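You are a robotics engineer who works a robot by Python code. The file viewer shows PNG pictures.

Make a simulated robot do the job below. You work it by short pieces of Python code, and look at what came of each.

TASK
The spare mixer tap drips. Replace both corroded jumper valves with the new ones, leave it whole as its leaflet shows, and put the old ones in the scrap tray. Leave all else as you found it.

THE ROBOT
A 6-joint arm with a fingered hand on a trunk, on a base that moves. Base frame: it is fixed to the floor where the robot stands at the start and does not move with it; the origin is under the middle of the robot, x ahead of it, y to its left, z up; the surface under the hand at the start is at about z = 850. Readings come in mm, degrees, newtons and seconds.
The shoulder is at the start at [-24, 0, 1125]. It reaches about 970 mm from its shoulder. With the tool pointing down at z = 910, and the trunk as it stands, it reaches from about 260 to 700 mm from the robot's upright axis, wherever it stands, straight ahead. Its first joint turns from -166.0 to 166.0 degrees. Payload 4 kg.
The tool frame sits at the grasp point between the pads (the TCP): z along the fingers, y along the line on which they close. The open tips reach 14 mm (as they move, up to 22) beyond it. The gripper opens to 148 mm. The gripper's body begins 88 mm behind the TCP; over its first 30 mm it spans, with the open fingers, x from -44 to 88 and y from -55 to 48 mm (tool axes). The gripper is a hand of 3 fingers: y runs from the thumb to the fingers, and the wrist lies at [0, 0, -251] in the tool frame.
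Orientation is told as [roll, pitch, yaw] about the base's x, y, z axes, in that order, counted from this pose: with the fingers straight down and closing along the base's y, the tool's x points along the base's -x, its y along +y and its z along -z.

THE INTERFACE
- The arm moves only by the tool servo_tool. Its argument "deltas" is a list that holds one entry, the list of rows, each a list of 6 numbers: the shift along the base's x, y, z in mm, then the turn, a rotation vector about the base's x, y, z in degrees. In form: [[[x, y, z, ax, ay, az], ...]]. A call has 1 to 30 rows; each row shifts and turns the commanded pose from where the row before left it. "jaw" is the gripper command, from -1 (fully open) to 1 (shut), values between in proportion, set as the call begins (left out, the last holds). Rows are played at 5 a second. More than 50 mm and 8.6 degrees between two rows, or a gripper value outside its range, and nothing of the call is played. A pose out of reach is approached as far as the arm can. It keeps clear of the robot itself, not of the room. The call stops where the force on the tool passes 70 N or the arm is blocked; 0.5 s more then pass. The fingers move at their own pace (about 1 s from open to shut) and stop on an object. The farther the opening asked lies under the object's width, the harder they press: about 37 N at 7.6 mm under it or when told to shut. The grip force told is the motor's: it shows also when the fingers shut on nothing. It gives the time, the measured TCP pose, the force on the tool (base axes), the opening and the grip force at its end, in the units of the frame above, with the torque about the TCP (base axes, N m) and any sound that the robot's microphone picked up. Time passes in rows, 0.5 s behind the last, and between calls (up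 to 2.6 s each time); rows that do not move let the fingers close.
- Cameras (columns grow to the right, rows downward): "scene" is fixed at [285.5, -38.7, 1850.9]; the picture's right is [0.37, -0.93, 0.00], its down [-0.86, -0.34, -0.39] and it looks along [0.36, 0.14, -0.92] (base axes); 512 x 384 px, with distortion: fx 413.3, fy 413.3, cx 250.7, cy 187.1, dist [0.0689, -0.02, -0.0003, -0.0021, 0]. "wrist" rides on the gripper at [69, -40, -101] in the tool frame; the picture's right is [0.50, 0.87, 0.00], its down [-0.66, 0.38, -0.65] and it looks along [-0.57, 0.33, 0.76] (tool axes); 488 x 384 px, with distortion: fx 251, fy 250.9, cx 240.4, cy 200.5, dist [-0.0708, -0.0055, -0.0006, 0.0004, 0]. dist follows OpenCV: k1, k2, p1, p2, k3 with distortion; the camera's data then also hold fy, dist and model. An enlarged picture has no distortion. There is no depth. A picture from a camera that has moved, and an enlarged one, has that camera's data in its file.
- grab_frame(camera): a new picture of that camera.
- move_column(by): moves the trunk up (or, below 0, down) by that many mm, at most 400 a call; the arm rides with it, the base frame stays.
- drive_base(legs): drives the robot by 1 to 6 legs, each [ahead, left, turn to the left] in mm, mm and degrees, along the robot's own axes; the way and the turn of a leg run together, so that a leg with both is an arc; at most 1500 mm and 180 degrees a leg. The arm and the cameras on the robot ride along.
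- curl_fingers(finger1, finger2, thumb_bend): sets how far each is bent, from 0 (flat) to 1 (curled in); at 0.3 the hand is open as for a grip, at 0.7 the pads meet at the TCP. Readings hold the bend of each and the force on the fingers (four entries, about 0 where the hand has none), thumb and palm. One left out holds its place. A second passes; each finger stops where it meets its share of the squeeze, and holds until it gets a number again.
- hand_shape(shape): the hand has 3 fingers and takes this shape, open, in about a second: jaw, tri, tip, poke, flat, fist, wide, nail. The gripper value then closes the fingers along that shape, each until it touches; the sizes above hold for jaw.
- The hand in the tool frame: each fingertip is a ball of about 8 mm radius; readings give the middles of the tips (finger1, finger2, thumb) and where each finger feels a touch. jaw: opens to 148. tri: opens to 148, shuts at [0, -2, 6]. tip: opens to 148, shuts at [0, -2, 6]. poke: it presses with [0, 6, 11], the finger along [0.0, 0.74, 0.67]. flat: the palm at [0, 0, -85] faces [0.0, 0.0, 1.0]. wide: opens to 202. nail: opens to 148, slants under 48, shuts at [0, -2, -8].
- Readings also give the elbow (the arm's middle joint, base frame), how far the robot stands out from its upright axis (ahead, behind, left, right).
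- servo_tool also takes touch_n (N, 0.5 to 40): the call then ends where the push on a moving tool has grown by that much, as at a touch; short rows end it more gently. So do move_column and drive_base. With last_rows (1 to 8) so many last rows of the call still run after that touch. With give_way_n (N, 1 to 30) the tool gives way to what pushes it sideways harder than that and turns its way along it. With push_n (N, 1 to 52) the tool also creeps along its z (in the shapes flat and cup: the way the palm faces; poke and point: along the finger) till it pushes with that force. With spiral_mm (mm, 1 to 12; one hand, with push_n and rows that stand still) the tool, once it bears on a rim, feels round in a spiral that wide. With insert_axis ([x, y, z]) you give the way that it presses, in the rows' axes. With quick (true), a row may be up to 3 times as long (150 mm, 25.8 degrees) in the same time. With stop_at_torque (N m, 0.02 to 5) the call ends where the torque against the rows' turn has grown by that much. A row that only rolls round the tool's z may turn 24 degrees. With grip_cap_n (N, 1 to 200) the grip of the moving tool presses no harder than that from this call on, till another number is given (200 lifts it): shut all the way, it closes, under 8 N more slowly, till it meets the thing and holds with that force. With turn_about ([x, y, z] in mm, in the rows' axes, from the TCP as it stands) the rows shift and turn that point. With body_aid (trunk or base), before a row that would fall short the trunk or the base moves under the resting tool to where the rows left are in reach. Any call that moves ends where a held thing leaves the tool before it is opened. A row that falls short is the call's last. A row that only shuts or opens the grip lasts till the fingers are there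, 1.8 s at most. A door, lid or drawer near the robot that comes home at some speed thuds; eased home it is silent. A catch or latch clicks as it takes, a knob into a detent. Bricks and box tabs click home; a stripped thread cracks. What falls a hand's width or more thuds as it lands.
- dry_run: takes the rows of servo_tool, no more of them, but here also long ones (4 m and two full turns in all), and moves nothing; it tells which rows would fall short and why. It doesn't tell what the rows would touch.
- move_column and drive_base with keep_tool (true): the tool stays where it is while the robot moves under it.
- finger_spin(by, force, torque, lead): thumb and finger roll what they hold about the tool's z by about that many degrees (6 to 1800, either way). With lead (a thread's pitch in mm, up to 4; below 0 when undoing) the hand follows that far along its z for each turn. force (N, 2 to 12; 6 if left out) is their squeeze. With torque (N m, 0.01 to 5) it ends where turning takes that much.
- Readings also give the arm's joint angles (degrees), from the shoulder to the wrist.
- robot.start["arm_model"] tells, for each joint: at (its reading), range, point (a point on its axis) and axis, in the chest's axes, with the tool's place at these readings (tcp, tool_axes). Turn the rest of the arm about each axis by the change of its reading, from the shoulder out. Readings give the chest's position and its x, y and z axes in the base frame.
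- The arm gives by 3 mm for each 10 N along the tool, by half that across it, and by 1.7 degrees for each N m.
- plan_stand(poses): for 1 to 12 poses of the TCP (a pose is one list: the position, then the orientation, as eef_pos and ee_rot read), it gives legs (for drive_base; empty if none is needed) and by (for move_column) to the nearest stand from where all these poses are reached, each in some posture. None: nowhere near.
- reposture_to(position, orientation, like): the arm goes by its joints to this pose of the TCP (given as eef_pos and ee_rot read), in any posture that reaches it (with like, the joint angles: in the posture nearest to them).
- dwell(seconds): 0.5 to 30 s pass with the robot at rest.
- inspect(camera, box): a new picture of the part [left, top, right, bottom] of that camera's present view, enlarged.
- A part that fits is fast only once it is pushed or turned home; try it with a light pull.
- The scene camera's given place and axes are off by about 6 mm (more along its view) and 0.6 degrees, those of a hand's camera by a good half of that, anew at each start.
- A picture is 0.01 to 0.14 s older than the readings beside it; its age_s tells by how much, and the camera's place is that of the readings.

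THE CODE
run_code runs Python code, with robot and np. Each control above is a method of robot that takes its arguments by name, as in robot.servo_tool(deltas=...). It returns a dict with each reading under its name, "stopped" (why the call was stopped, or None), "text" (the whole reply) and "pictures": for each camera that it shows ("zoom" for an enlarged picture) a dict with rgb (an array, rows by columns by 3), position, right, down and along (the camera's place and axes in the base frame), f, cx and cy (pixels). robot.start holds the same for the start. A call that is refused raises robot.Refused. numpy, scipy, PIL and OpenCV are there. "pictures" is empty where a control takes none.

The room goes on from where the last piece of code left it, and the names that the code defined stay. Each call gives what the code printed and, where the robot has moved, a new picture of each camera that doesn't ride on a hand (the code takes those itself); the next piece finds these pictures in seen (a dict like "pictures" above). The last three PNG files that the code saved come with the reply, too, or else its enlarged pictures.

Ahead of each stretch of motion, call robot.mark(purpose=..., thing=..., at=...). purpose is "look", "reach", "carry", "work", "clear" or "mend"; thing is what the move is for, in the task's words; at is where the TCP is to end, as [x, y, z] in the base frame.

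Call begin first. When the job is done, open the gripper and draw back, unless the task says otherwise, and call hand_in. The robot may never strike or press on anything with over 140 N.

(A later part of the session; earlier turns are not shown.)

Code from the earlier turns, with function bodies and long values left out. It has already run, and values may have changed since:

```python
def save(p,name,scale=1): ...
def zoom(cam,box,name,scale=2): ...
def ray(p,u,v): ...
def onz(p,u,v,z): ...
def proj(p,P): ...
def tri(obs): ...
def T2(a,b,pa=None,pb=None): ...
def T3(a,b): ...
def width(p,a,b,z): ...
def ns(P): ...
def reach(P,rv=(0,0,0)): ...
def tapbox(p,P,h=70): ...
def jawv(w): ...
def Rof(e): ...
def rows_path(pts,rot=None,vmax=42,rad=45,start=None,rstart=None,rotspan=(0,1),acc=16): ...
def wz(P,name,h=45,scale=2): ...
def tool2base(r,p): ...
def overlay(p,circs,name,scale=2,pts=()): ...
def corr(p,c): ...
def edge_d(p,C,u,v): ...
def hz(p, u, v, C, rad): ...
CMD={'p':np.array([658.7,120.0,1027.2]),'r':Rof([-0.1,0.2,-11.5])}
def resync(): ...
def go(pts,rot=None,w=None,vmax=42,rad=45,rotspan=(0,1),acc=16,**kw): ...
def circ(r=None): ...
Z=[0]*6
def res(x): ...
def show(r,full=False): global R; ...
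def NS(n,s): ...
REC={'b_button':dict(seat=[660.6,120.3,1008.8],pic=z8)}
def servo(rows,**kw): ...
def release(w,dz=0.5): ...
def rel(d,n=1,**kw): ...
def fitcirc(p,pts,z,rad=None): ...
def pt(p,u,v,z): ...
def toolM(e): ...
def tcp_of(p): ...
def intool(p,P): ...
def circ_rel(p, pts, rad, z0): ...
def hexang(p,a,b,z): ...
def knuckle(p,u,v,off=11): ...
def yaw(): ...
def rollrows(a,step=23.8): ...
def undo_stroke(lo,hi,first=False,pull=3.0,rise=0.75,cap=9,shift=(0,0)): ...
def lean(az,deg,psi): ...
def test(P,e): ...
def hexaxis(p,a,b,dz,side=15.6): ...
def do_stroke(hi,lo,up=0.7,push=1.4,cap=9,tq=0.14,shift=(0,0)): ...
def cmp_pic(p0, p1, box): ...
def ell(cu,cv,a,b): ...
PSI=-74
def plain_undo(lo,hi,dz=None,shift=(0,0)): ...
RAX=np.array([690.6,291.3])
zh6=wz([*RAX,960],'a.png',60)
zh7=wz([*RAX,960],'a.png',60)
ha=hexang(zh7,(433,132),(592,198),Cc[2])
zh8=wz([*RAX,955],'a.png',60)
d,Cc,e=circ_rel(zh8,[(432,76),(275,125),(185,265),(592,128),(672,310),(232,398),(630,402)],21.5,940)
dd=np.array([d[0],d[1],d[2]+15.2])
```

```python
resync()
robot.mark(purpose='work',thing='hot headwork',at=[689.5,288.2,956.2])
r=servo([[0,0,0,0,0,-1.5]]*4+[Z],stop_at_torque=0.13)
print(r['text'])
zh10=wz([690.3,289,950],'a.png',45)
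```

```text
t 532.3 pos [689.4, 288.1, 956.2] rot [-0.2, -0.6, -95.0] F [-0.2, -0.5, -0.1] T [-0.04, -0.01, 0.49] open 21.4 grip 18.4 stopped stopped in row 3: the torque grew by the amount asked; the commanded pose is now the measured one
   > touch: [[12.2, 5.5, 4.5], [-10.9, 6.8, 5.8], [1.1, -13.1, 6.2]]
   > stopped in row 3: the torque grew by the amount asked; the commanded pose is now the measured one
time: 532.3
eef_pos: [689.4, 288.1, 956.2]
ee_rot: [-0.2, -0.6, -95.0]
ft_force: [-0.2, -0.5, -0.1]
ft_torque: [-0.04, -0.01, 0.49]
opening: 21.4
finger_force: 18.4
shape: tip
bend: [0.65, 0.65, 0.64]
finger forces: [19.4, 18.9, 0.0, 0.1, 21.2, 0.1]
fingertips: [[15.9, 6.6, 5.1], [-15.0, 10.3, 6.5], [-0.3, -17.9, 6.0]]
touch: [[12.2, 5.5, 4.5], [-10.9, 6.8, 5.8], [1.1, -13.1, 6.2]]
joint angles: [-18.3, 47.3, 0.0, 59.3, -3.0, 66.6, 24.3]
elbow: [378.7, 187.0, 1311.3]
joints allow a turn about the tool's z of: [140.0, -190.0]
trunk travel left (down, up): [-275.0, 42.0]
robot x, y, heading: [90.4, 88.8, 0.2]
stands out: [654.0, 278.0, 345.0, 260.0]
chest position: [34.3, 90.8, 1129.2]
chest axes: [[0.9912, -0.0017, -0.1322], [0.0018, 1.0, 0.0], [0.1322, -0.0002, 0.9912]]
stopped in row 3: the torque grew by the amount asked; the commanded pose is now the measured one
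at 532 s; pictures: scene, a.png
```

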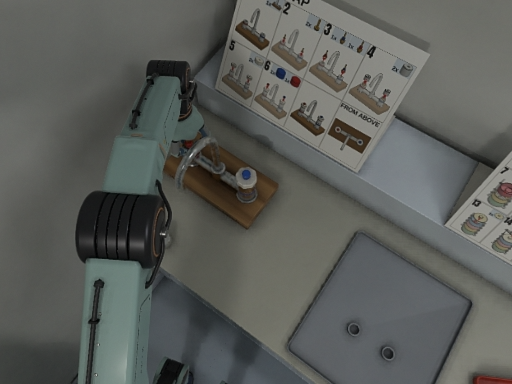

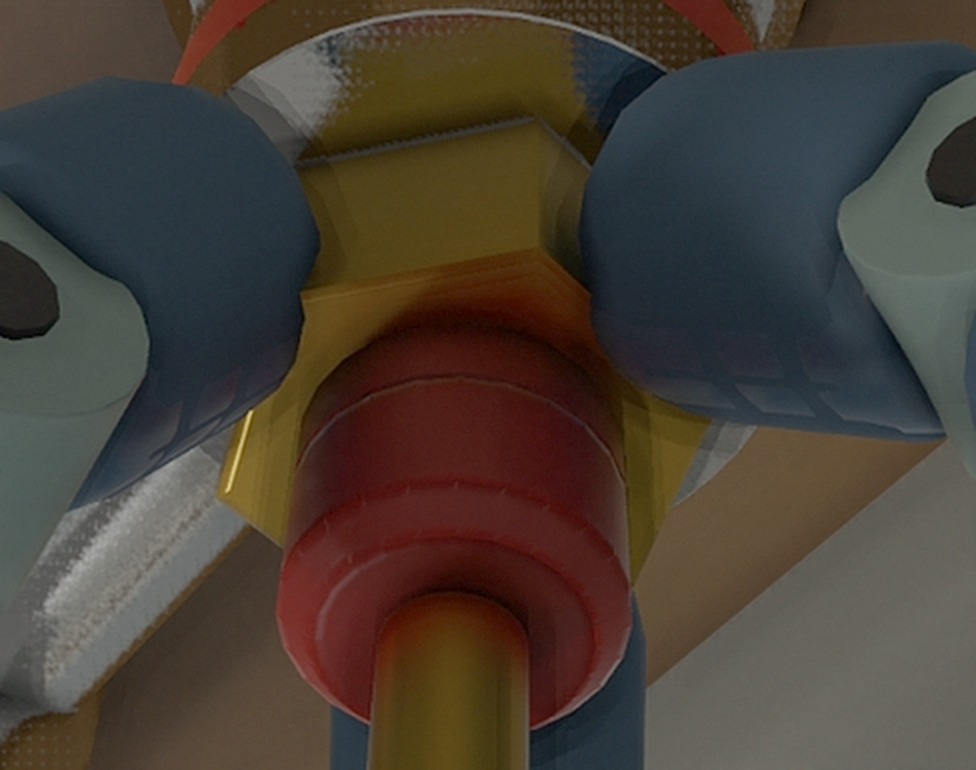

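```python
resync()
print(ns(np.array([690.3,289,0])), ns(REC['r_shroud']['park']), ns(REC['r_handle']['park']), ns(REC['r_button']['park']))
robot.mark(purpose='clear',thing='hot headwork',at=[690,289,1045])
servo([Z],jaw=jawv(52),grip_cap_n=12)
circ()
p=wz([690.3,289,950],'a.png',45)
```

```text
[594.8 454.1   0. ] [380.  374.  882.8] [385. 460. 866.] [455.  458.  865.6]
t 533.4 pos [689.5, 288.1, 956.2] rot [-0.1, -0.5, -96.1] F [0.6, 0.4, 1.0] T [-0.01, 0.02, 0.0] open 52.0 grip 0.0 stopped None
   > mean force: [0.03, -0.03, 0.05]
   tips [[30.4, 16.4, 6.5], [-28.6, 16.9, 5.7], [-0.2, -33.7, 6.2]] bend [0.56, 0.56, 0.56] ff [0.0, 0.0, 0.0, 0.0, 0.0, 0.1] centre(tool) [0.8 0.1] dia 51.6 centre(base) [689.7 288.8 950.1]
at 533 s; pictures: scene, a.png
```

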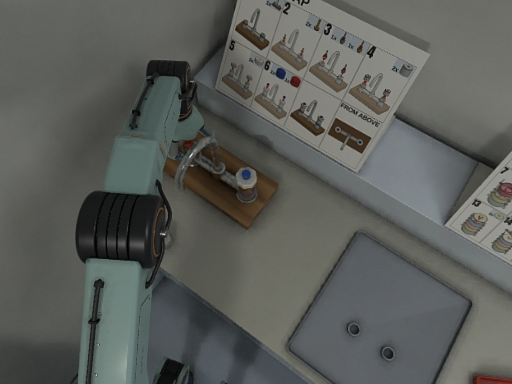

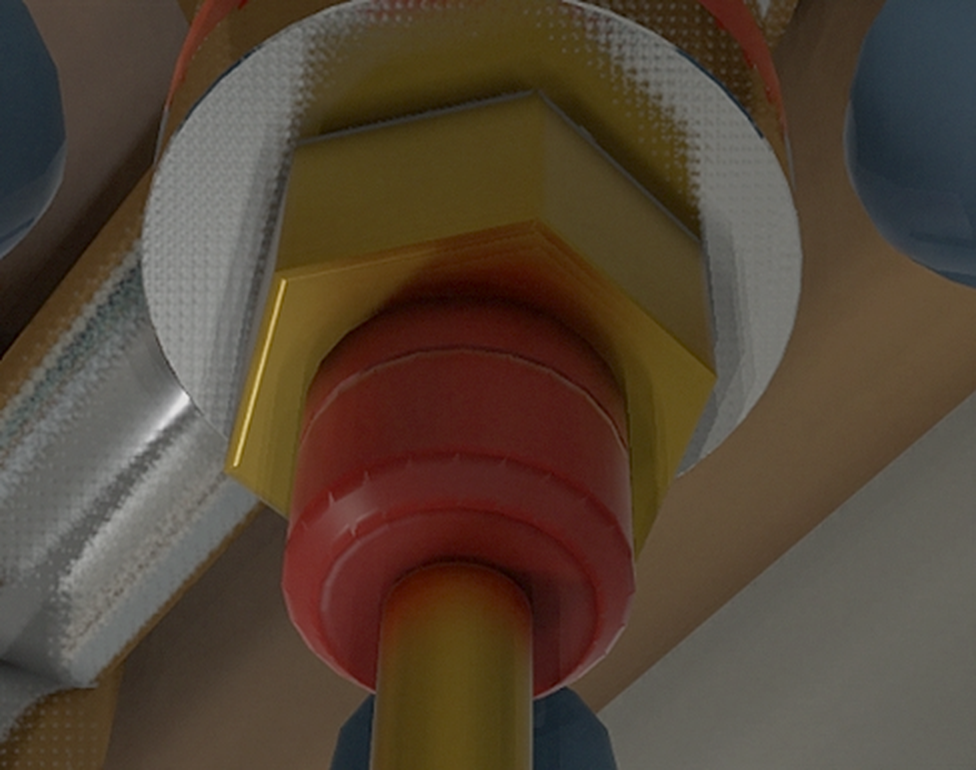

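```python
resync(); CMD['p']=CMD['p']+[0,0,0]
P0=CMD['p'].copy(); S=REC['r_shroud']['park']
robot.mark(purpose='reach',thing='hot shroud',at=[float(S[0]),float(S[1]),883])
go([[P0[0],P0[1],1045],[*NS(520,458),1045],[*NS(385,440),955],[S[0],S[1],925]],rot=[0,0,PSI],w=56,rad=25,rotspan=(0.25,0.8))
circ()
p=wz([S[0],S[1],880],'a.png',45)
from PIL import Image
Image.fromarray(REC['r_shroud']['parkpic']['rgb'].astype(np.uint8)).resize((976,768)).save('b.png')
print(tcp_of(p)[0], tcp_of(REC['r_shroud']['parkpic'])[0])
```

```text
t 536.2 pos [464.3, 267.2, 925.7] rot [-0.4, 0.0, -73.6] F [0.0, -0.6, 0.3] T [0.03, -0.03, -0.01] open 56.2 grip 0.1 stopped None
   tips [[31.0, 17.5, 6.0], [-31.0, 17.2, 6.0], [-0.4, -36.0, 6.1]] bend [0.55, 0.55, 0.55] ff [0.1, 0.1, 0.1, 0.0, 0.1, 0.0] centre(tool) [ 0.1 -0.3] dia 55.4 centre(base) [463.9 267.2 919.7]
[464.  268.6 923.6] [462.1 264.3 879.9]
at 536 s; pictures: scene, a.png, b.png
```

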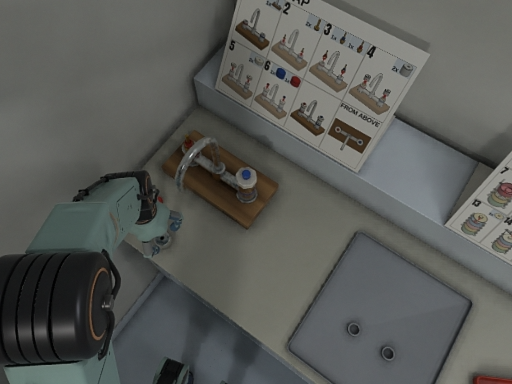

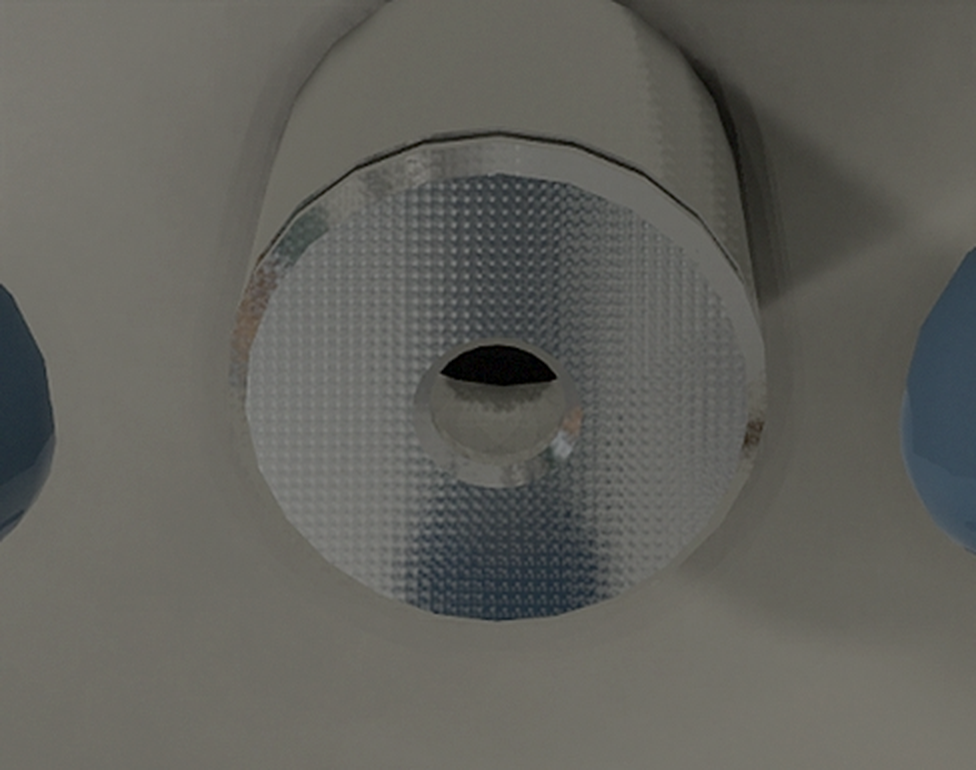

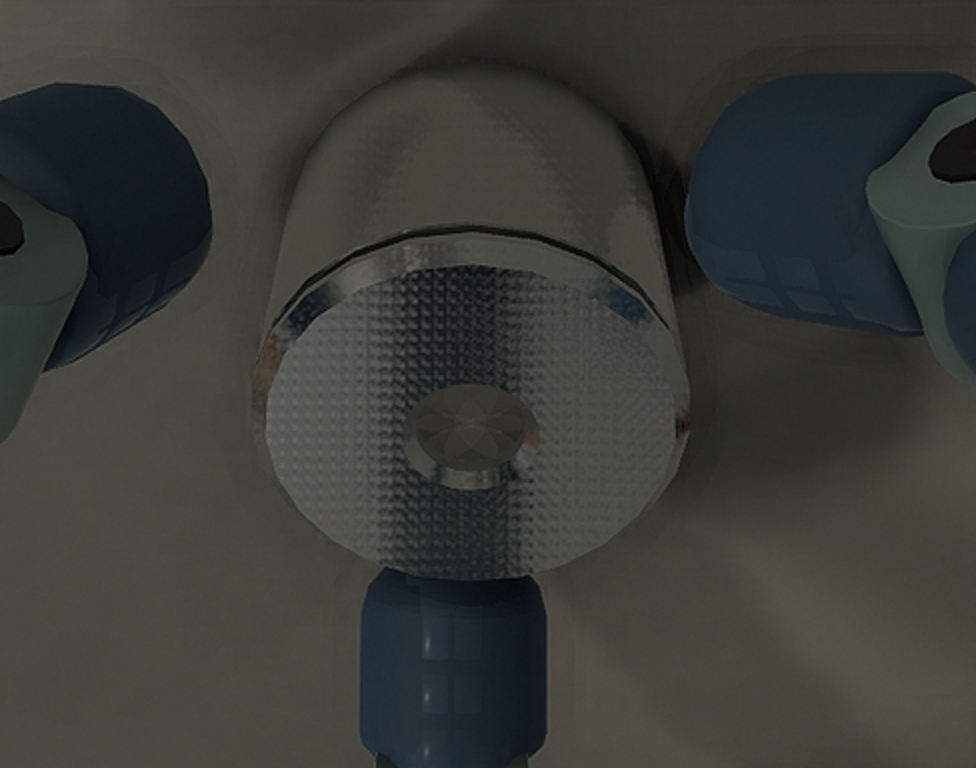

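```python
pts=[(248,400),(497,174),(747,400),(497,620),(320,245),(675,245),(320,555),(675,556)]
for z in (885,887,889):
    print(z,fitcirc(p,pts,z,18.5), pt(p,497,412,z))
print(circ_rel(p,pts,18.5,887))
q=REC['r_shroud']['parkpic']
pts0=[(266,430),(472,264),(676,430),(472,580),(330,313),(615,313)]
print(circ_rel(q,pts0,18.5,887), pt(q,472,436,887))
print(CMD['p'])
```

```text
885 (array([464.2, 268.5]), np.float64(0.234507541683314)) [463.9 268.7 885. ]
887 (array([463.4, 269.3]), np.float64(0.451440234937035)) [463.1 269.5 887. ]
889 (array([462.6, 270.1]), np.float64(0.6984426154661421)) [462.3 270.3 889. ]
(array([  0. ,   0.1, -38.2]), array([464. , 268.6, 885.3]), np.float64(0.24683568670854328))
(array([1.6, 1.7, 6.5]), array([463.7, 266. , 886.4]), np.float64(0.24319224640614578)) [463.2 266.6 887. ]
[462.2 265.8 925. ]
at 536 s; pictures: none, as the robot has not moved
```

```python
go([[CMD['p'][0],CMD['p'][1],882.5]],vmax=25)
circ()
p=wz([464,268,880],'a.png',45)
print(tcp_of(p)[0])
```

```text
t 537.2 pos [464.2, 264.7, 882.1] rot [-0.4, -0.1, -73.8] F [0.6, 0.5, 0.2] T [-0.01, -0.01, 0.01] open 56.2 grip 0.1 stopped None
   tips [[31.0, 17.5, 6.0], [-31.0, 17.2, 6.0], [-0.4, -36.0, 6.1]] bend [0.55, 0.55, 0.55] ff [0.0, 0.0, 0.0, 0.1, 0.0, 0.0] centre(tool) [ 0.1 -0.3] dia 55.4 centre(base) [463.8 264.7 876.1]
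[462.7 265.7 882.5]
at 537 s; pictures: scene, a.png
```

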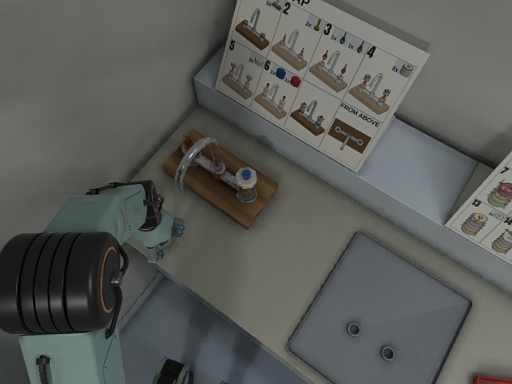

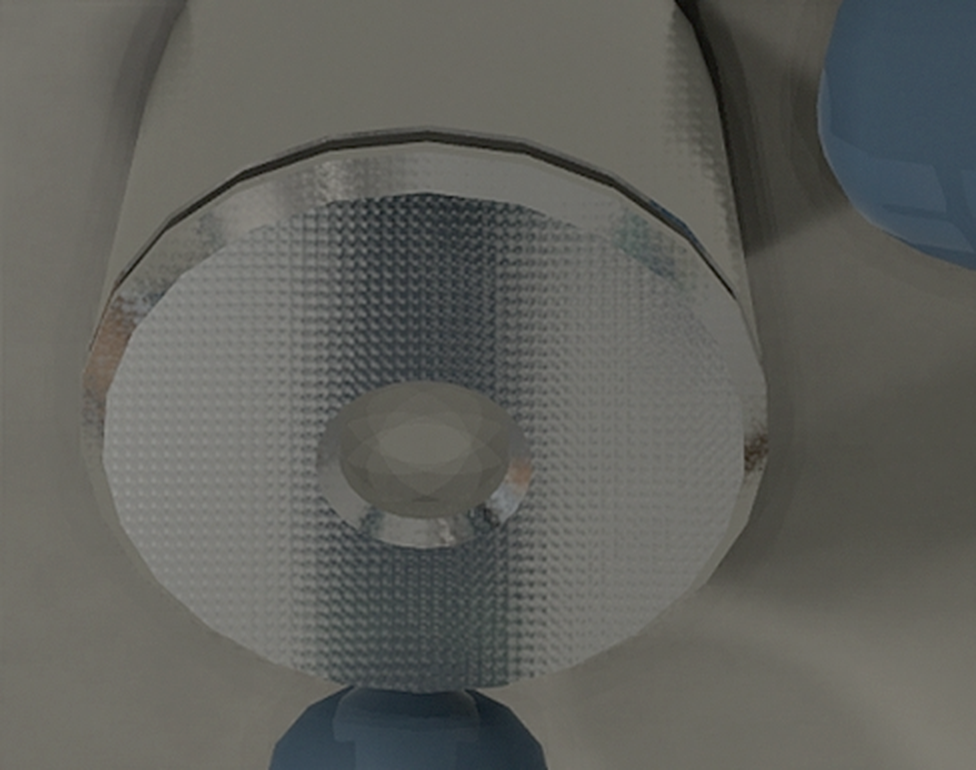

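```python
pts=[(105,440),(424,192),(744,440),(424,692),(200,262),(650,262),(200,620),(650,620)]
print(circ_rel(p,pts,18.5,887))
p=wz([463,266,882],'a.png',70)
```

```text
(array([0.6, 1.8, 5.7]), array([463.3, 267.5, 888.2]), np.float64(0.1942886866498661))
at 537 s; pictures: a.png
```

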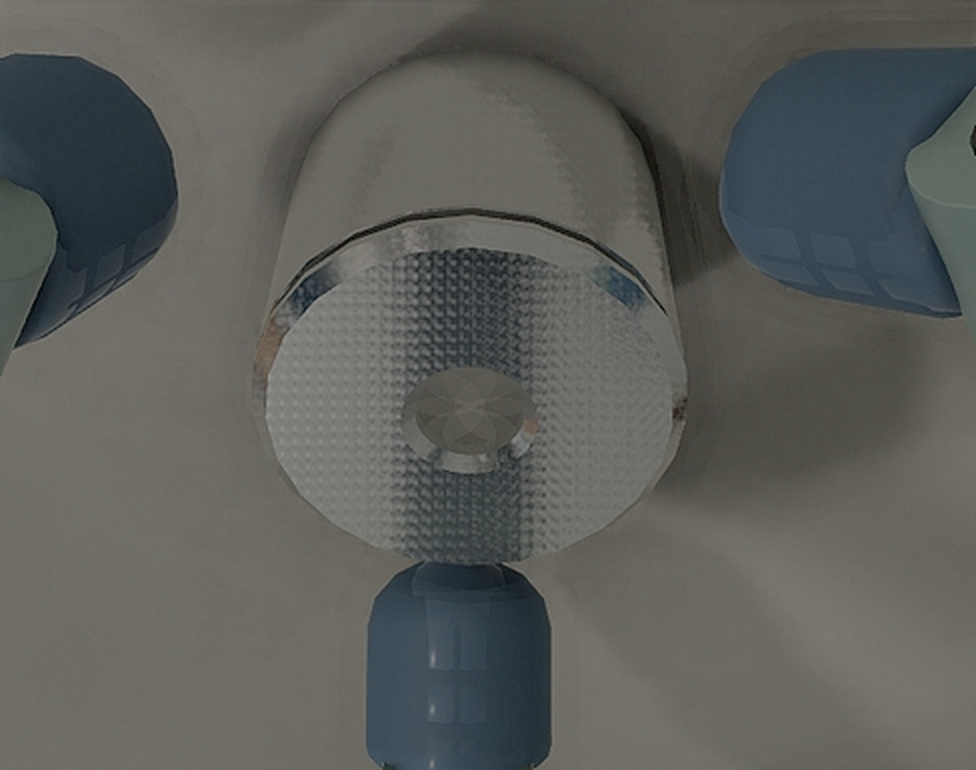

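```python
servo([[0.7,1.6,0,0,0,0],Z,Z],jaw=1,grip_cap_n=10)
circ()
p=wz([463,266,882],'a.png',70)
```

```text
t 538.2 pos [462.2, 268.0, 881.3] rot [-0.3, -0.1, -73.6] F [-1.7, 0.2, 0.2] T [0.01, -0.01, -0.01] open 34.0 grip 4.1 stopped None
   > mean force: [-0.35, 0.02, 0.06]
   > touch: [[17.8, 10.4, 5.4], [-17.9, 10.9, 6.2], [-0.3, -17.5, 6.4]]
   tips [[23.2, 12.3, 5.8], [-24.2, 13.5, 6.0], [0.2, -25.3, 7.4]] bend [0.6, 0.59, 0.62] ff [1.2, 1.5, 0.0, 0.0, 1.9, 0.1] centre(tool) [-0.8  1.1] dia 36.9 centre(base) [463.5 267.5 874.9]
at 538 s; pictures: scene, a.png
```

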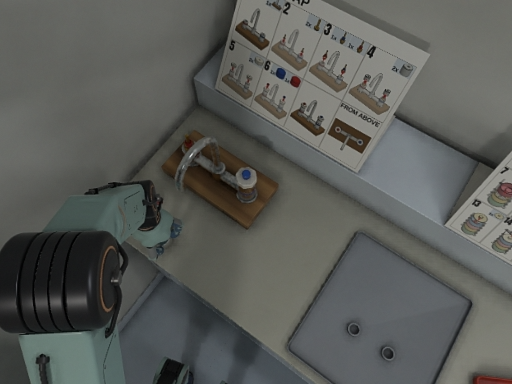

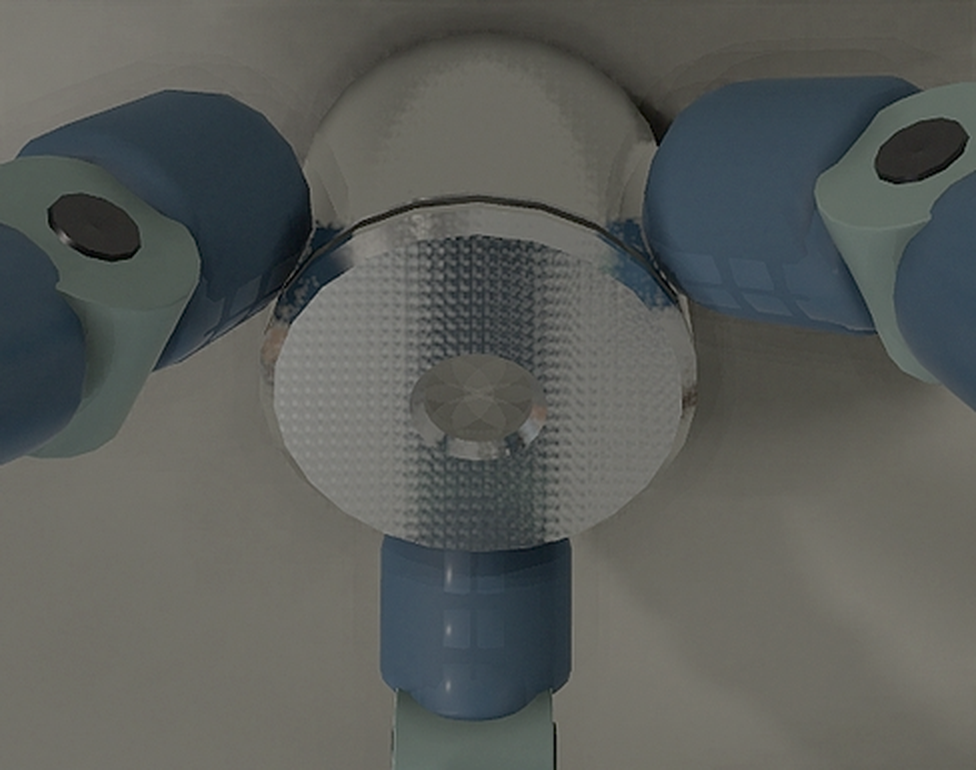

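```python
robot.mark(purpose='carry',thing='hot shroud',at=[690.3,289.5,971.5])
P0=CMD['p'].copy()
servo([[0,0,0.5,0,0,0],[0,0,4,0,0,0],[0,0,10,0,0,0]])
if R['finger_force']>7:
    go([[P0[0],P0[1],935],[*NS(385,440),975],[*NS(520,458),1060],[690.5,290,1062],[690.5,290,1042]],rad=25,vmax=38)
circ()
p=wz([690.3,289,1010],'a.png',70)
print(tcp_of(p)[0])
```

```text
t 539.2 pos [463.0, 269.7, 895.8] rot [-0.3, -0.1, -73.6] F [-0.4, -0.1, -0.3] T [0.0, 0.02, -0.01] open 36.0 grip 7.2 stopped None
   > touch: [[16.9, 10.8, 5.0], [-17.5, 11.4, 5.4], [0.3, -17.8, 5.8]]
t 542.1 pos [690.7, 291.6, 1042.2] rot [0.0, 0.1, -73.7] F [0.3, 0.4, 0.4] T [0.0, -0.01, 0.03] open 35.7 grip 6.7 stopped None
   > touch: [[17.3, 10.4, 4.8], [-17.8, 11.1, 6.0], [0.3, -18.3, 5.9]]
   tips [[21.6, 13.2, 4.7], [-22.3, 12.8, 6.1], [-0.4, -23.2, 6.4]] bend [0.61, 0.6, 0.61] ff [5.9, 6.8, 0.0, 0.0, 5.8, 0.0] centre(tool) [-0.2  1.6] dia 33.5 centre(base) [ 692.3  291.8 1036.5]
[ 691.   291.5 1041.3]
at 542 s; pictures: scene, a.png
```

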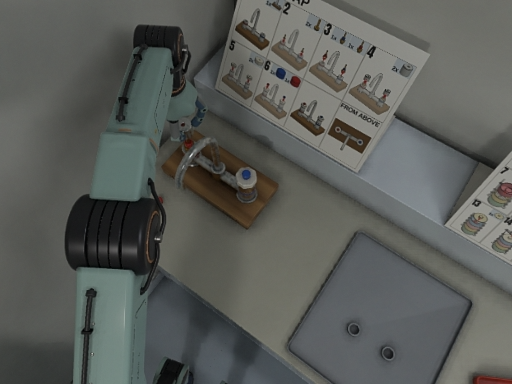

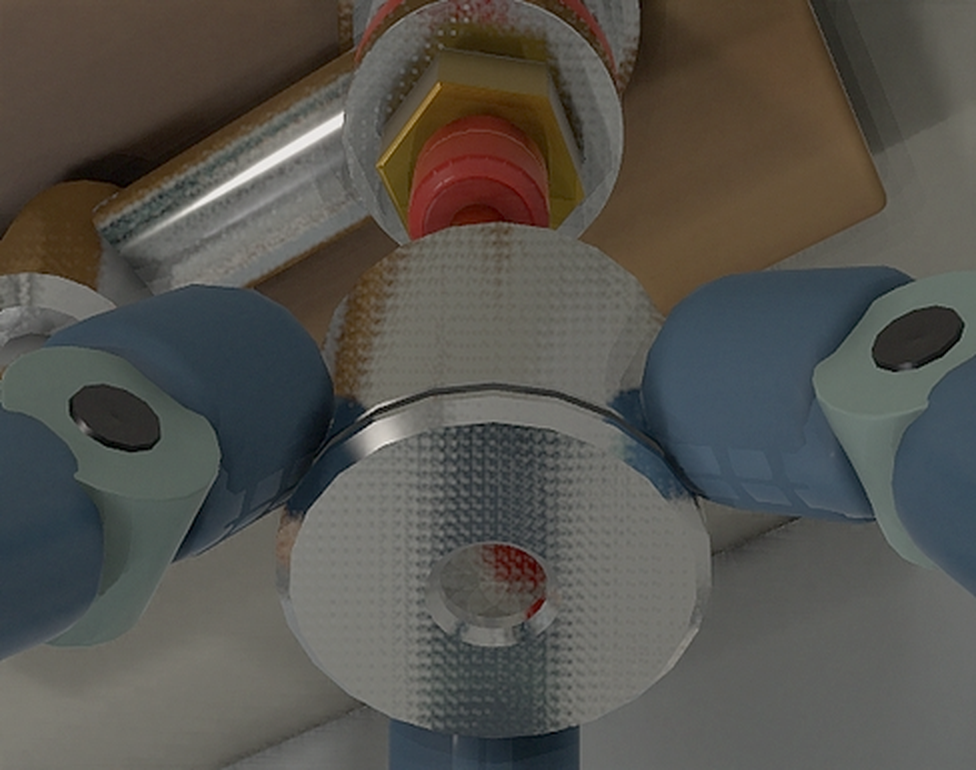

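```python
ptsS=[(289,580),(493,422),(698,580),(493,737),(350,467),(637,467),(350,692),(637,692)]
print('shroud top',circ_rel(p,ptsS,18.5,1047))
ptsB=[(343,130),(623,130),(352,80),(613,80),(400,245),(580,237),(365,200),(606,195),(400,22)]
print('rim',circ_rel(p,ptsB,21.5,940.4), fitcirc(p,ptsB,940.4,21.5))
ptsL=[(497,221),(420,237),(575,237),(350,295),(640,285),(330,340),(665,320)]
print('shroud bottom',circ_rel(p,ptsL,20,1010), fitcirc(p,ptsL,1010.5,20))
print(CMD['p'])
```

```text
shroud top (array([0.4, 1.4, 7.6]), array([ 691.4,  292.8, 1048.8]), np.float64(0.11770510739432183))
rim (array([  -0.5,   -1.9, -103. ]), array([690.5, 289.5, 938.2]), np.float64(0.4804057358865208)) (array([689.9, 290.2]), np.float64(0.7040186490170797))
shroud bottom (array([  2.4,  -0.1, -32.7]), array([ 693.4,  291.3, 1008.6]), np.float64(0.15200958369423034)) (array([692.8, 291.9]), np.float64(0.21253573544746374))
[ 690.5  290.  1042. ]
at 542 s; pictures: none, as the robot has not moved
```

```python
c=CMD['p']
go([[c[0]-1.5,c[1]-2.2,1030],[c[0]-1.5,c[1]-2.2,1002]],vmax=14,rad=5,touch_n=3)
circ()
p=wz([690.3,289,990],'a.png',70)
print(tcp_of(p)[0])
```

```text
t 544.1 pos [690.0, 290.5, 1001.3] rot [0.0, 0.1, -73.7] F [0.6, 0.5, -0.1] T [0.02, 0.0, 0.02] open 36.0 grip 7.9 stopped None
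   > touch: [[16.9, 11.0, 5.4], [-17.9, 12.4, 6.6], [-0.9, -18.6, 5.0]]
   tips [[21.6, 13.2, 4.7], [-22.8, 13.6, 5.8], [0.2, -24.6, 5.4]] bend [0.61, 0.6, 0.61] ff [6.4, 7.1, 0.1, 0.0, 5.8, 0.1] centre(tool) [-0.7  0.9] dia 35.0 centre(base) [691.  290.1 996. ]
[690.1 289.5 999.1]
at 544 s; pictures: scene, a.png
```

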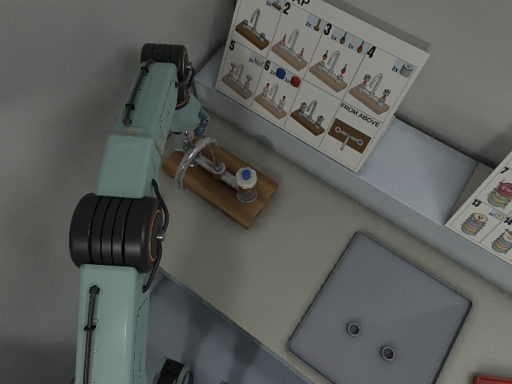

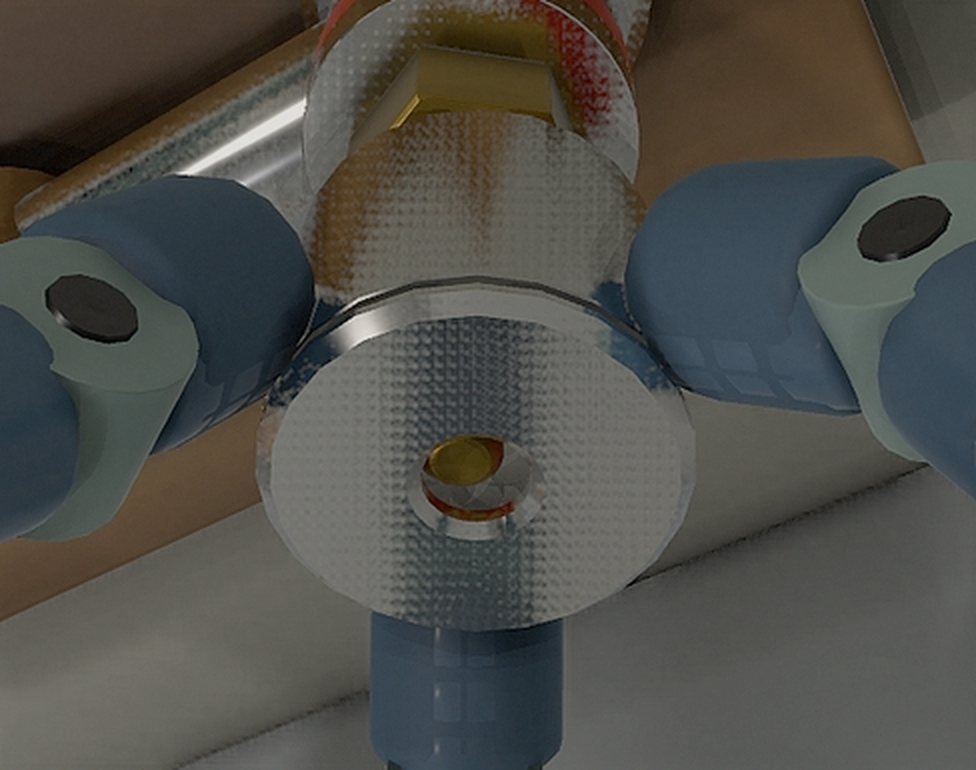

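```python
r=servo([[-0.5,-1.3,-1,0,0,0],[0,0,-2,0,0,0],[0,0,-3,0,0,0]]+[[0,0,-4,0,0,0]]*4+[[0,0,-3,0,0,0]]*2+[[0,0,-2,0,0,0]]*3,touch_n=3)
circ()
p=wz([690.3,289,975],'a.png',70)
print(tcp_of(p)[0],CMD['p'])
```

```text
t 547.1 pos [689.2, 287.9, 971.6] rot [0.0, 0.0, -73.7] F [-1.0, 0.4, 1.5] T [0.01, 0.02, -0.02] open 35.1 grip 8.0 stopped stopped in row 12: the force on the tool changed by as much as was asked; the commanded pose now lies on the row's line, as far along as the tool got
   > touch: [[16.9, 11.5, 5.0], [-18.5, 11.5, 6.3], [0.7, -17.7, 5.4]]
   > stopped in row 12: the force on the tool changed by as much as was asked; the commanded pose now lies on the row's line, as far along as the tool got
   tips [[21.6, 13.2, 4.7], [-22.8, 13.6, 5.8], [0.5, -23.8, 5.9]] bend [0.61, 0.6, 0.61] ff [7.0, 7.8, 0.0, 0.1, 5.9, 0.0] centre(tool) [-0.7  1.4] dia 34.5 centre(base) [690.7 287.6 966.1]
[689.4 286.9 970.4] [688.5 286.5 971.6]
at 547 s; pictures: scene, a.png
```

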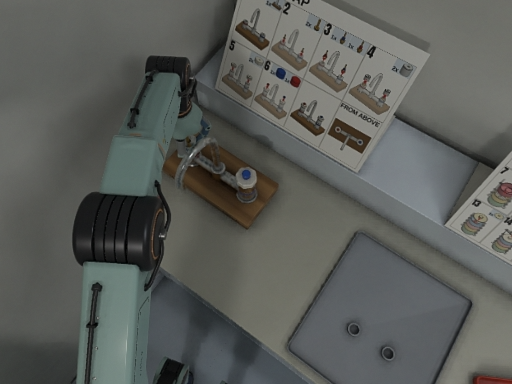

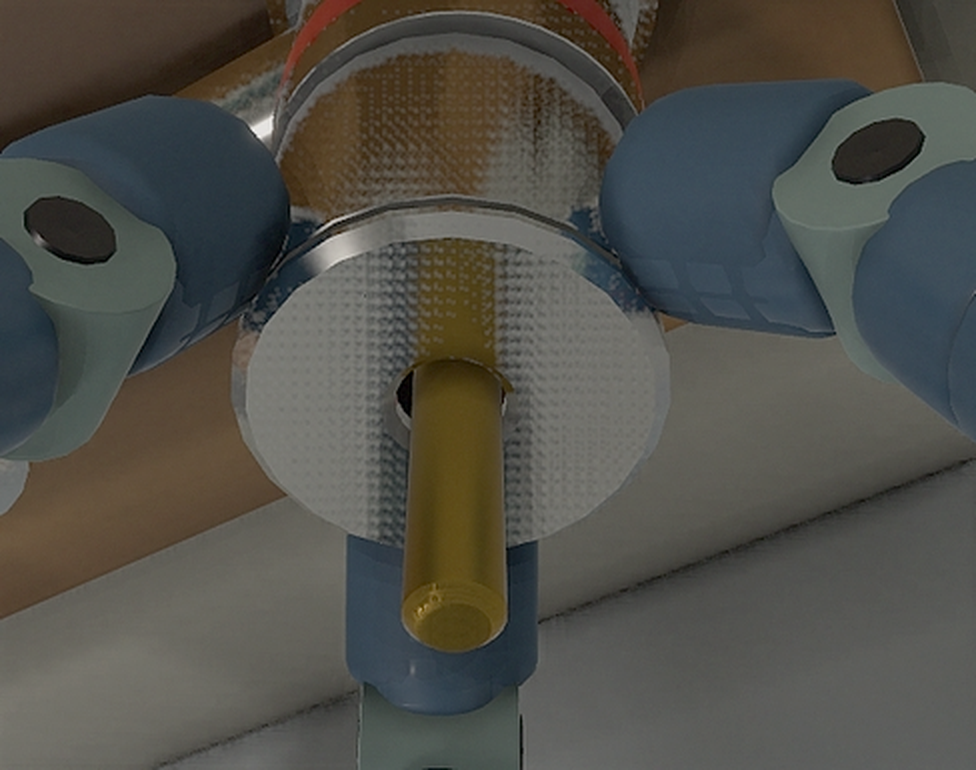

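```python
robot.mark(purpose='clear',thing='hot shroud',at=[689,288,1045])
servo([[0.3,0.5,0.3,0,0,0]],jaw=jawv(64))
pS=wz([690.3,289,975],'b.png',70)
P0=CMD['p'].copy(); H=REC['r_handle']['park']
robot.mark(purpose='reach',thing='hot handle',at=[float(H[0]),float(H[1]),866])
go([[P0[0],P0[1],1045],[*NS(520,458),1045],[*NS(400,460),965],[H[0],H[1],930],[H[0],H[1],905]],rad=25)
circ()
p=wz([H[0],H[1],870],'a.png',60)
Image.fromarray(REC['r_handle']['parkpic']['rgb'].astype(np.uint8)).resize((976,768)).save('c.png')
print(tcp_of(p)[0], tcp_of(REC['r_handle']['parkpic'])[0])
```

```text
t 548.2 pos [689.1, 288.3, 971.2] rot [0.0, 0.1, -73.7] F [0.2, -0.6, 1.1] T [-0.02, 0.0, -0.04] open 64.2 grip 0.1 stopped None
t 550.8 pos [489.6, 350.7, 902.7] rot [0.0, 0.0, -73.7] F [-0.2, 0.4, -0.7] T [-0.01, 0.01, 0.02] open 64.2 grip 0.1 stopped None
   tips [[34.4, 20.5, 4.4], [-34.2, 20.0, 5.6], [0.2, -39.8, 6.4]] bend [0.53, 0.53, 0.53] ff [0.0, 0.0, 0.0, 0.1, 0.1, 0.0] centre(tool) [0.2 0. ] dia 63.6 centre(base) [489.6 350.9 897.2]
[489.5 351.7 901.2] [490.6 346.1 864.2]
at 551 s; pictures: scene, b.png, a.png, c.png
```

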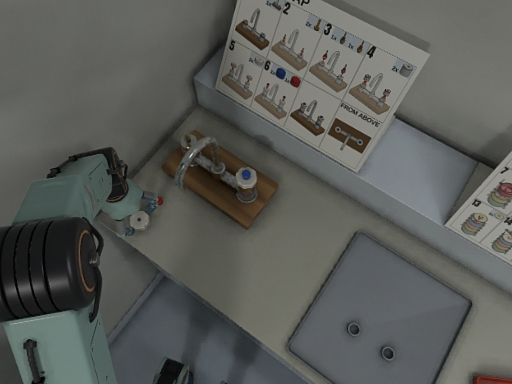

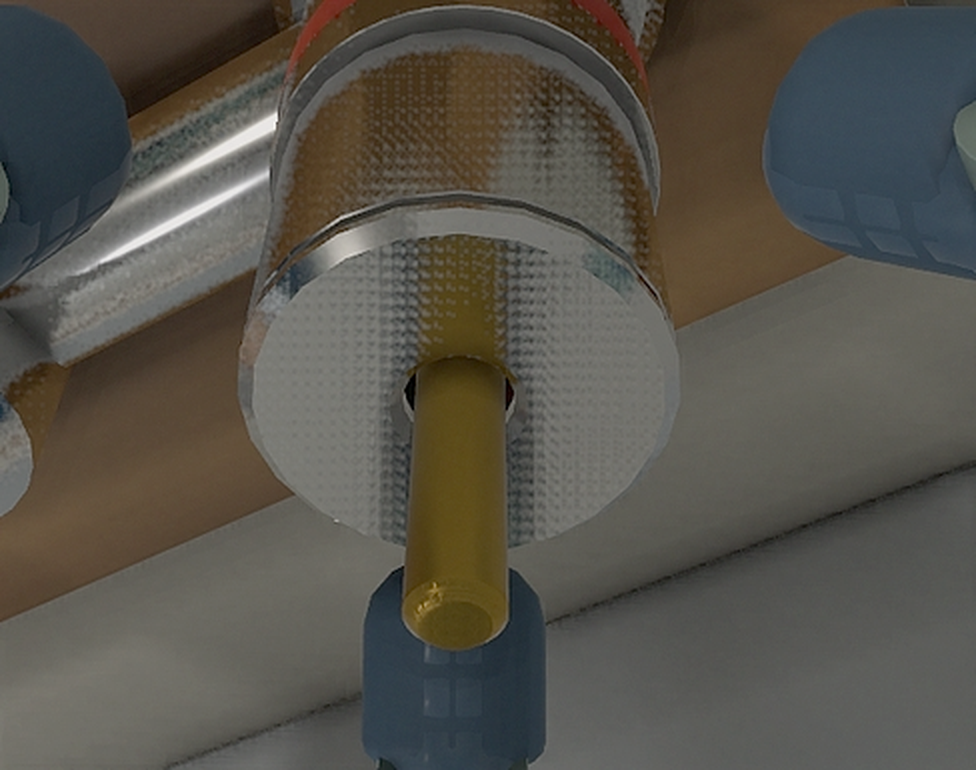

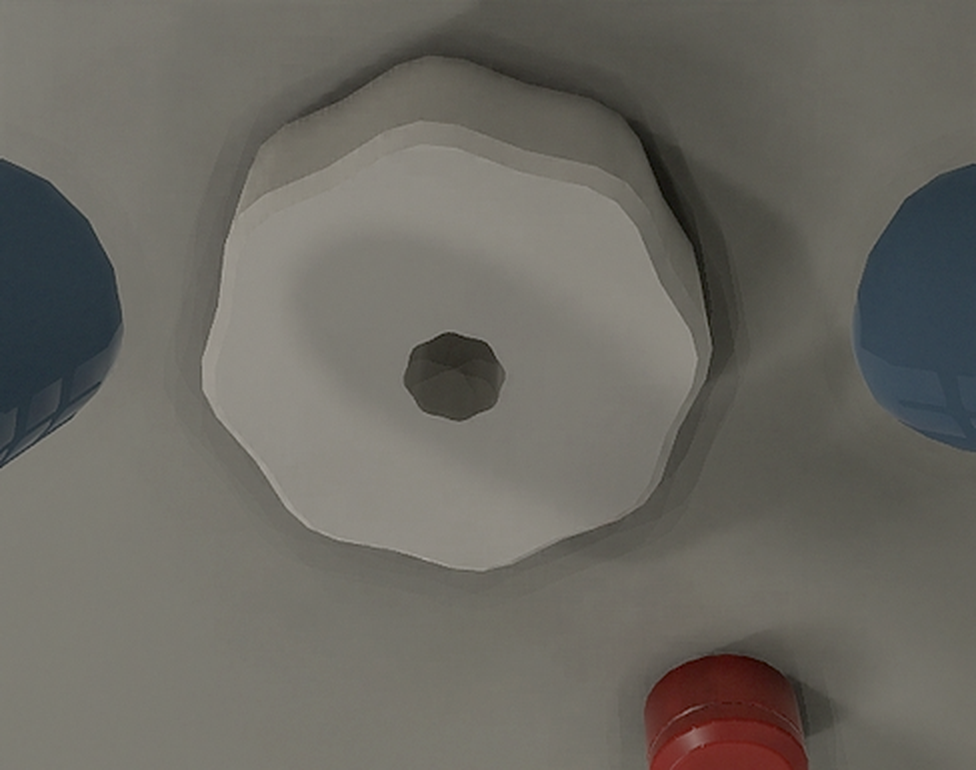

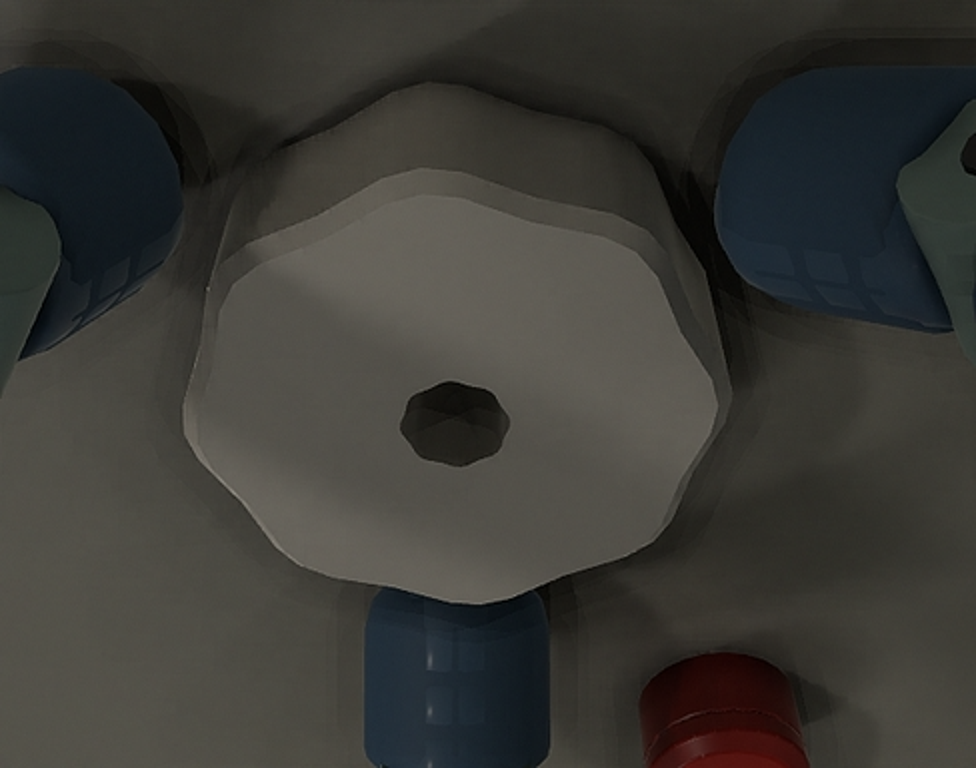

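```python
q=REC['r_handle']['parkpic']
t0=tcp_of(q)[0]; t1=tcp_of(p)[0]
lob0=[(430,196),(630,250),(719,410),(655,540),(480,604),(300,565),(197,430),(235,283)]
lob1=[(432,145),(618,203),(698,362),(640,505),(480,571),(307,525),(214,385),(255,228)]
for rad in (22.5,23,23.5):
    print(rad,circ_rel(q,lob0,rad,868),circ_rel(p,lob1,rad,868))
print(pt(q,455,424,868)-t0, pt(p,455,377,867)-t1, CMD['p'])
```

```text
22.5 (array([-3.9,  3.9, 10.6]), array([486.7, 350. , 874.9]), np.float64(0.23198547517358392)) (array([ -4.5,  -0.6, -24.8]), array([485. , 351.1, 876.5]), np.float64(0.1665997458721833))
23 (array([-2.8,  2.7,  8.6]), array([487.8, 348.8, 872.9]), np.float64(0.2371407080627499)) (array([ -3.4,  -1.9, -27.6]), array([486.1, 349.8, 873.7]), np.float64(0.1703019622349835))
23.5 (array([-1.6,  1.5,  6.6]), array([488.9, 347.7, 870.9]), np.float64(0.242295941306363)) (array([ -2.3,  -3.1, -30.4]), array([487.2, 348.6, 870.9]), np.float64(0.17400417833862747))
[-0.3 -0.   3.8] [ -1.   -4.7 -34.2] [488.8 347.7 905. ]
at 551 s; pictures: none, as the robot has not moved
```

```python
go([[488.5,346.5,885],[488.5,346.5,866.5]],vmax=20,rad=5)
circ()
p=wz([H[0],H[1],868],'a.png',70)
print(tcp_of(p)[0])
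```

```text
t 551.9 pos [490.0, 348.3, 866.0] rot [0.0, 0.1, -73.7] F [-0.1, -0.3, -0.1] T [-0.03, 0.01, -0.01] open 64.2 grip 0.1 stopped None
   tips [[34.4, 20.5, 4.4], [-34.2, 20.0, 5.6], [0.2, -39.8, 6.4]] bend [0.53, 0.53, 0.53] ff [0.0, 0.1, 0.0, 0.0, 0.0, 0.0] centre(tool) [0.2 0. ] dia 63.6 centre(base) [489.9 348.6 860.5]
[488.8 347.7 865.1]
at 552 s; pictures: scene, a.png
```

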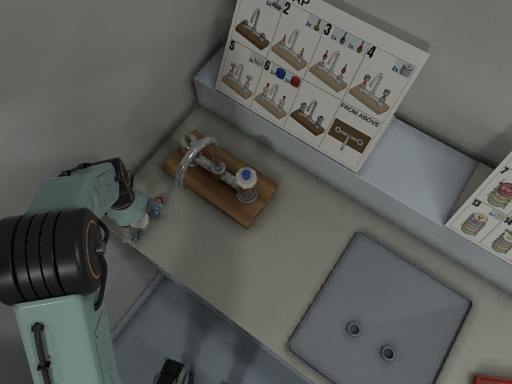

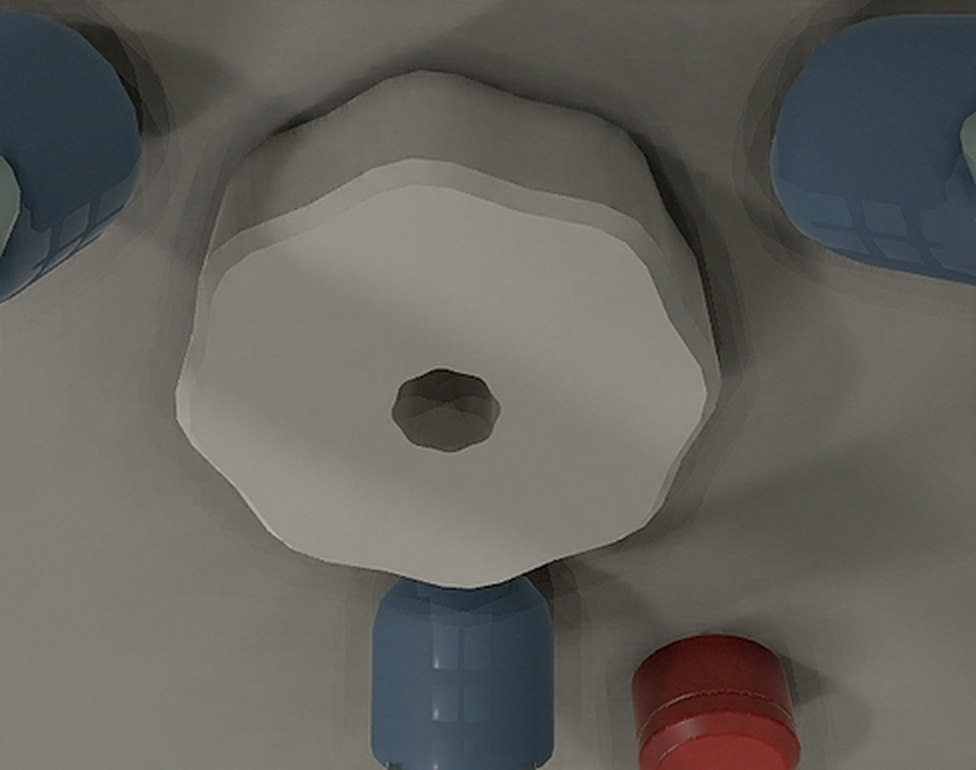

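```python
print(pt(p,446,410,868.5)-tcp_of(p)[0])
servo([[-0.7,-0.8,-0.3,0,0,0],Z,Z,Z],jaw=1,grip_cap_n=10)
circ()
p=wz([H[0],H[1],868],'a.png',70)
```

```text
[ 1.  -2.5  3.4]
t 553.1 pos [487.3, 346.2, 867.2] rot [0.0, 0.1, -73.7] F [0.0, 0.0, -0.2] T [0.02, 0.01, -0.01] open 43.2 grip 10.2 stopped None
   > mean force: [-0.12, -0.23, 0.13]
   > touch: [[21.2, 14.1, 6.0], [-22.0, 12.7, 5.4], [1.6, -23.1, 6.9]]
   tips [[26.9, 15.2, 6.6], [-26.5, 15.6, 5.4], [0.1, -28.7, 5.8]] bend [0.57, 0.57, 0.59] ff [2.3, 3.0, 0.0, 0.1, 3.1, 0.1] centre(tool) [0.1 1.4] dia 44.3 centre(base) [488.6 346.7 861.3]
at 553 s; pictures: scene, a.png
```

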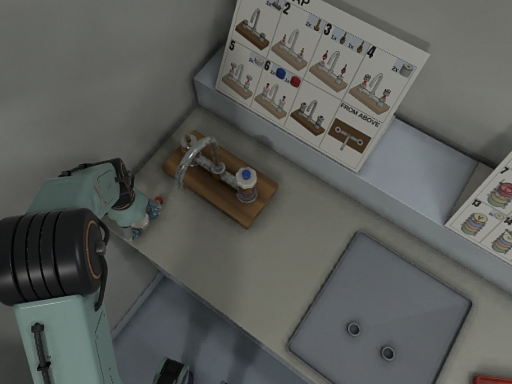

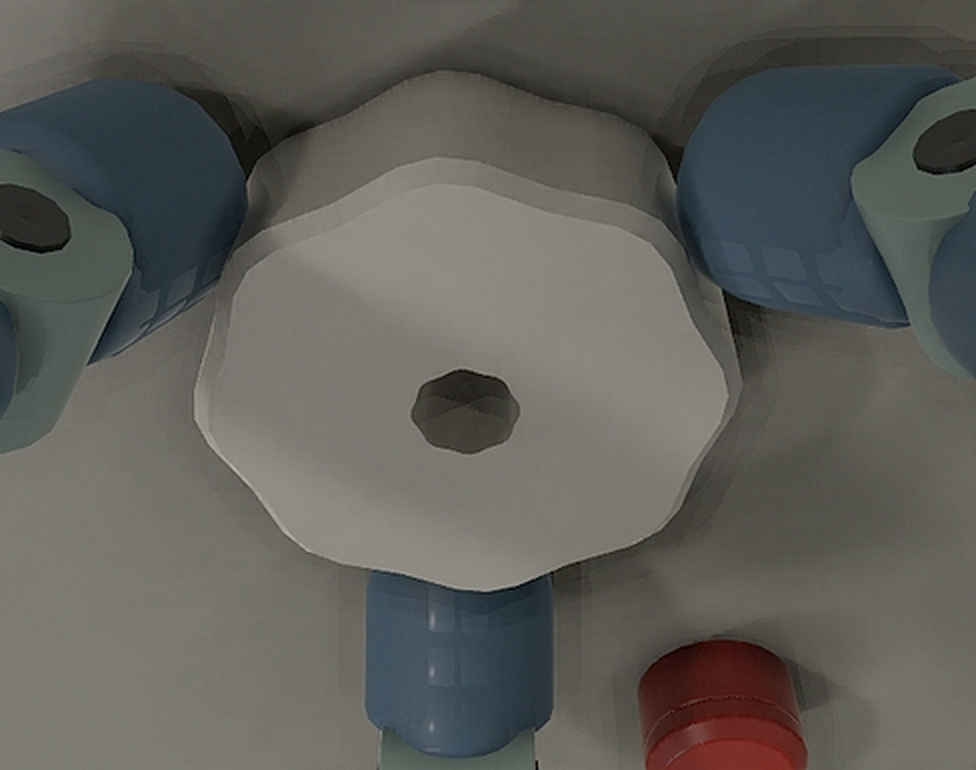

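```python
robot.mark(purpose='carry',thing='hot handle',at=[689.5,288,991])
P0=CMD['p'].copy()
go([[P0[0],P0[1],920],[*NS(400,460),970],[*NS(520,458),1050],[689,287,1052],[689,287,1030]],rad=25,vmax=38,acc=10)
circ()
p=wz([690.3,289,1010],'a.png',75)
print(tcp_of(p)[0])
```

```text
t 556.2 pos [690.1, 289.0, 1030.4] rot [0.0, 0.1, -73.7] F [0.1, -0.4, -0.7] T [0.0, 0.01, 0.01] open 44.2 grip 10.3 stopped None
   > touch: [[20.5, 13.3, 5.1], [-22.7, 11.8, 6.4], [0.1, -23.3, 5.2]]
   tips [[26.1, 14.8, 5.5], [-27.3, 16.0, 6.6], [-0.5, -28.4, 5.0]] bend [0.58, 0.58, 0.59] ff [8.6, 9.0, 0.1, 0.0, 8.5, 0.0] centre(tool) [-0.9  1.6] dia 44.1 centre(base) [ 691.9  288.6 1024.7]
[ 689.9  288.  1028.7]
at 556 s; pictures: scene, a.png
```

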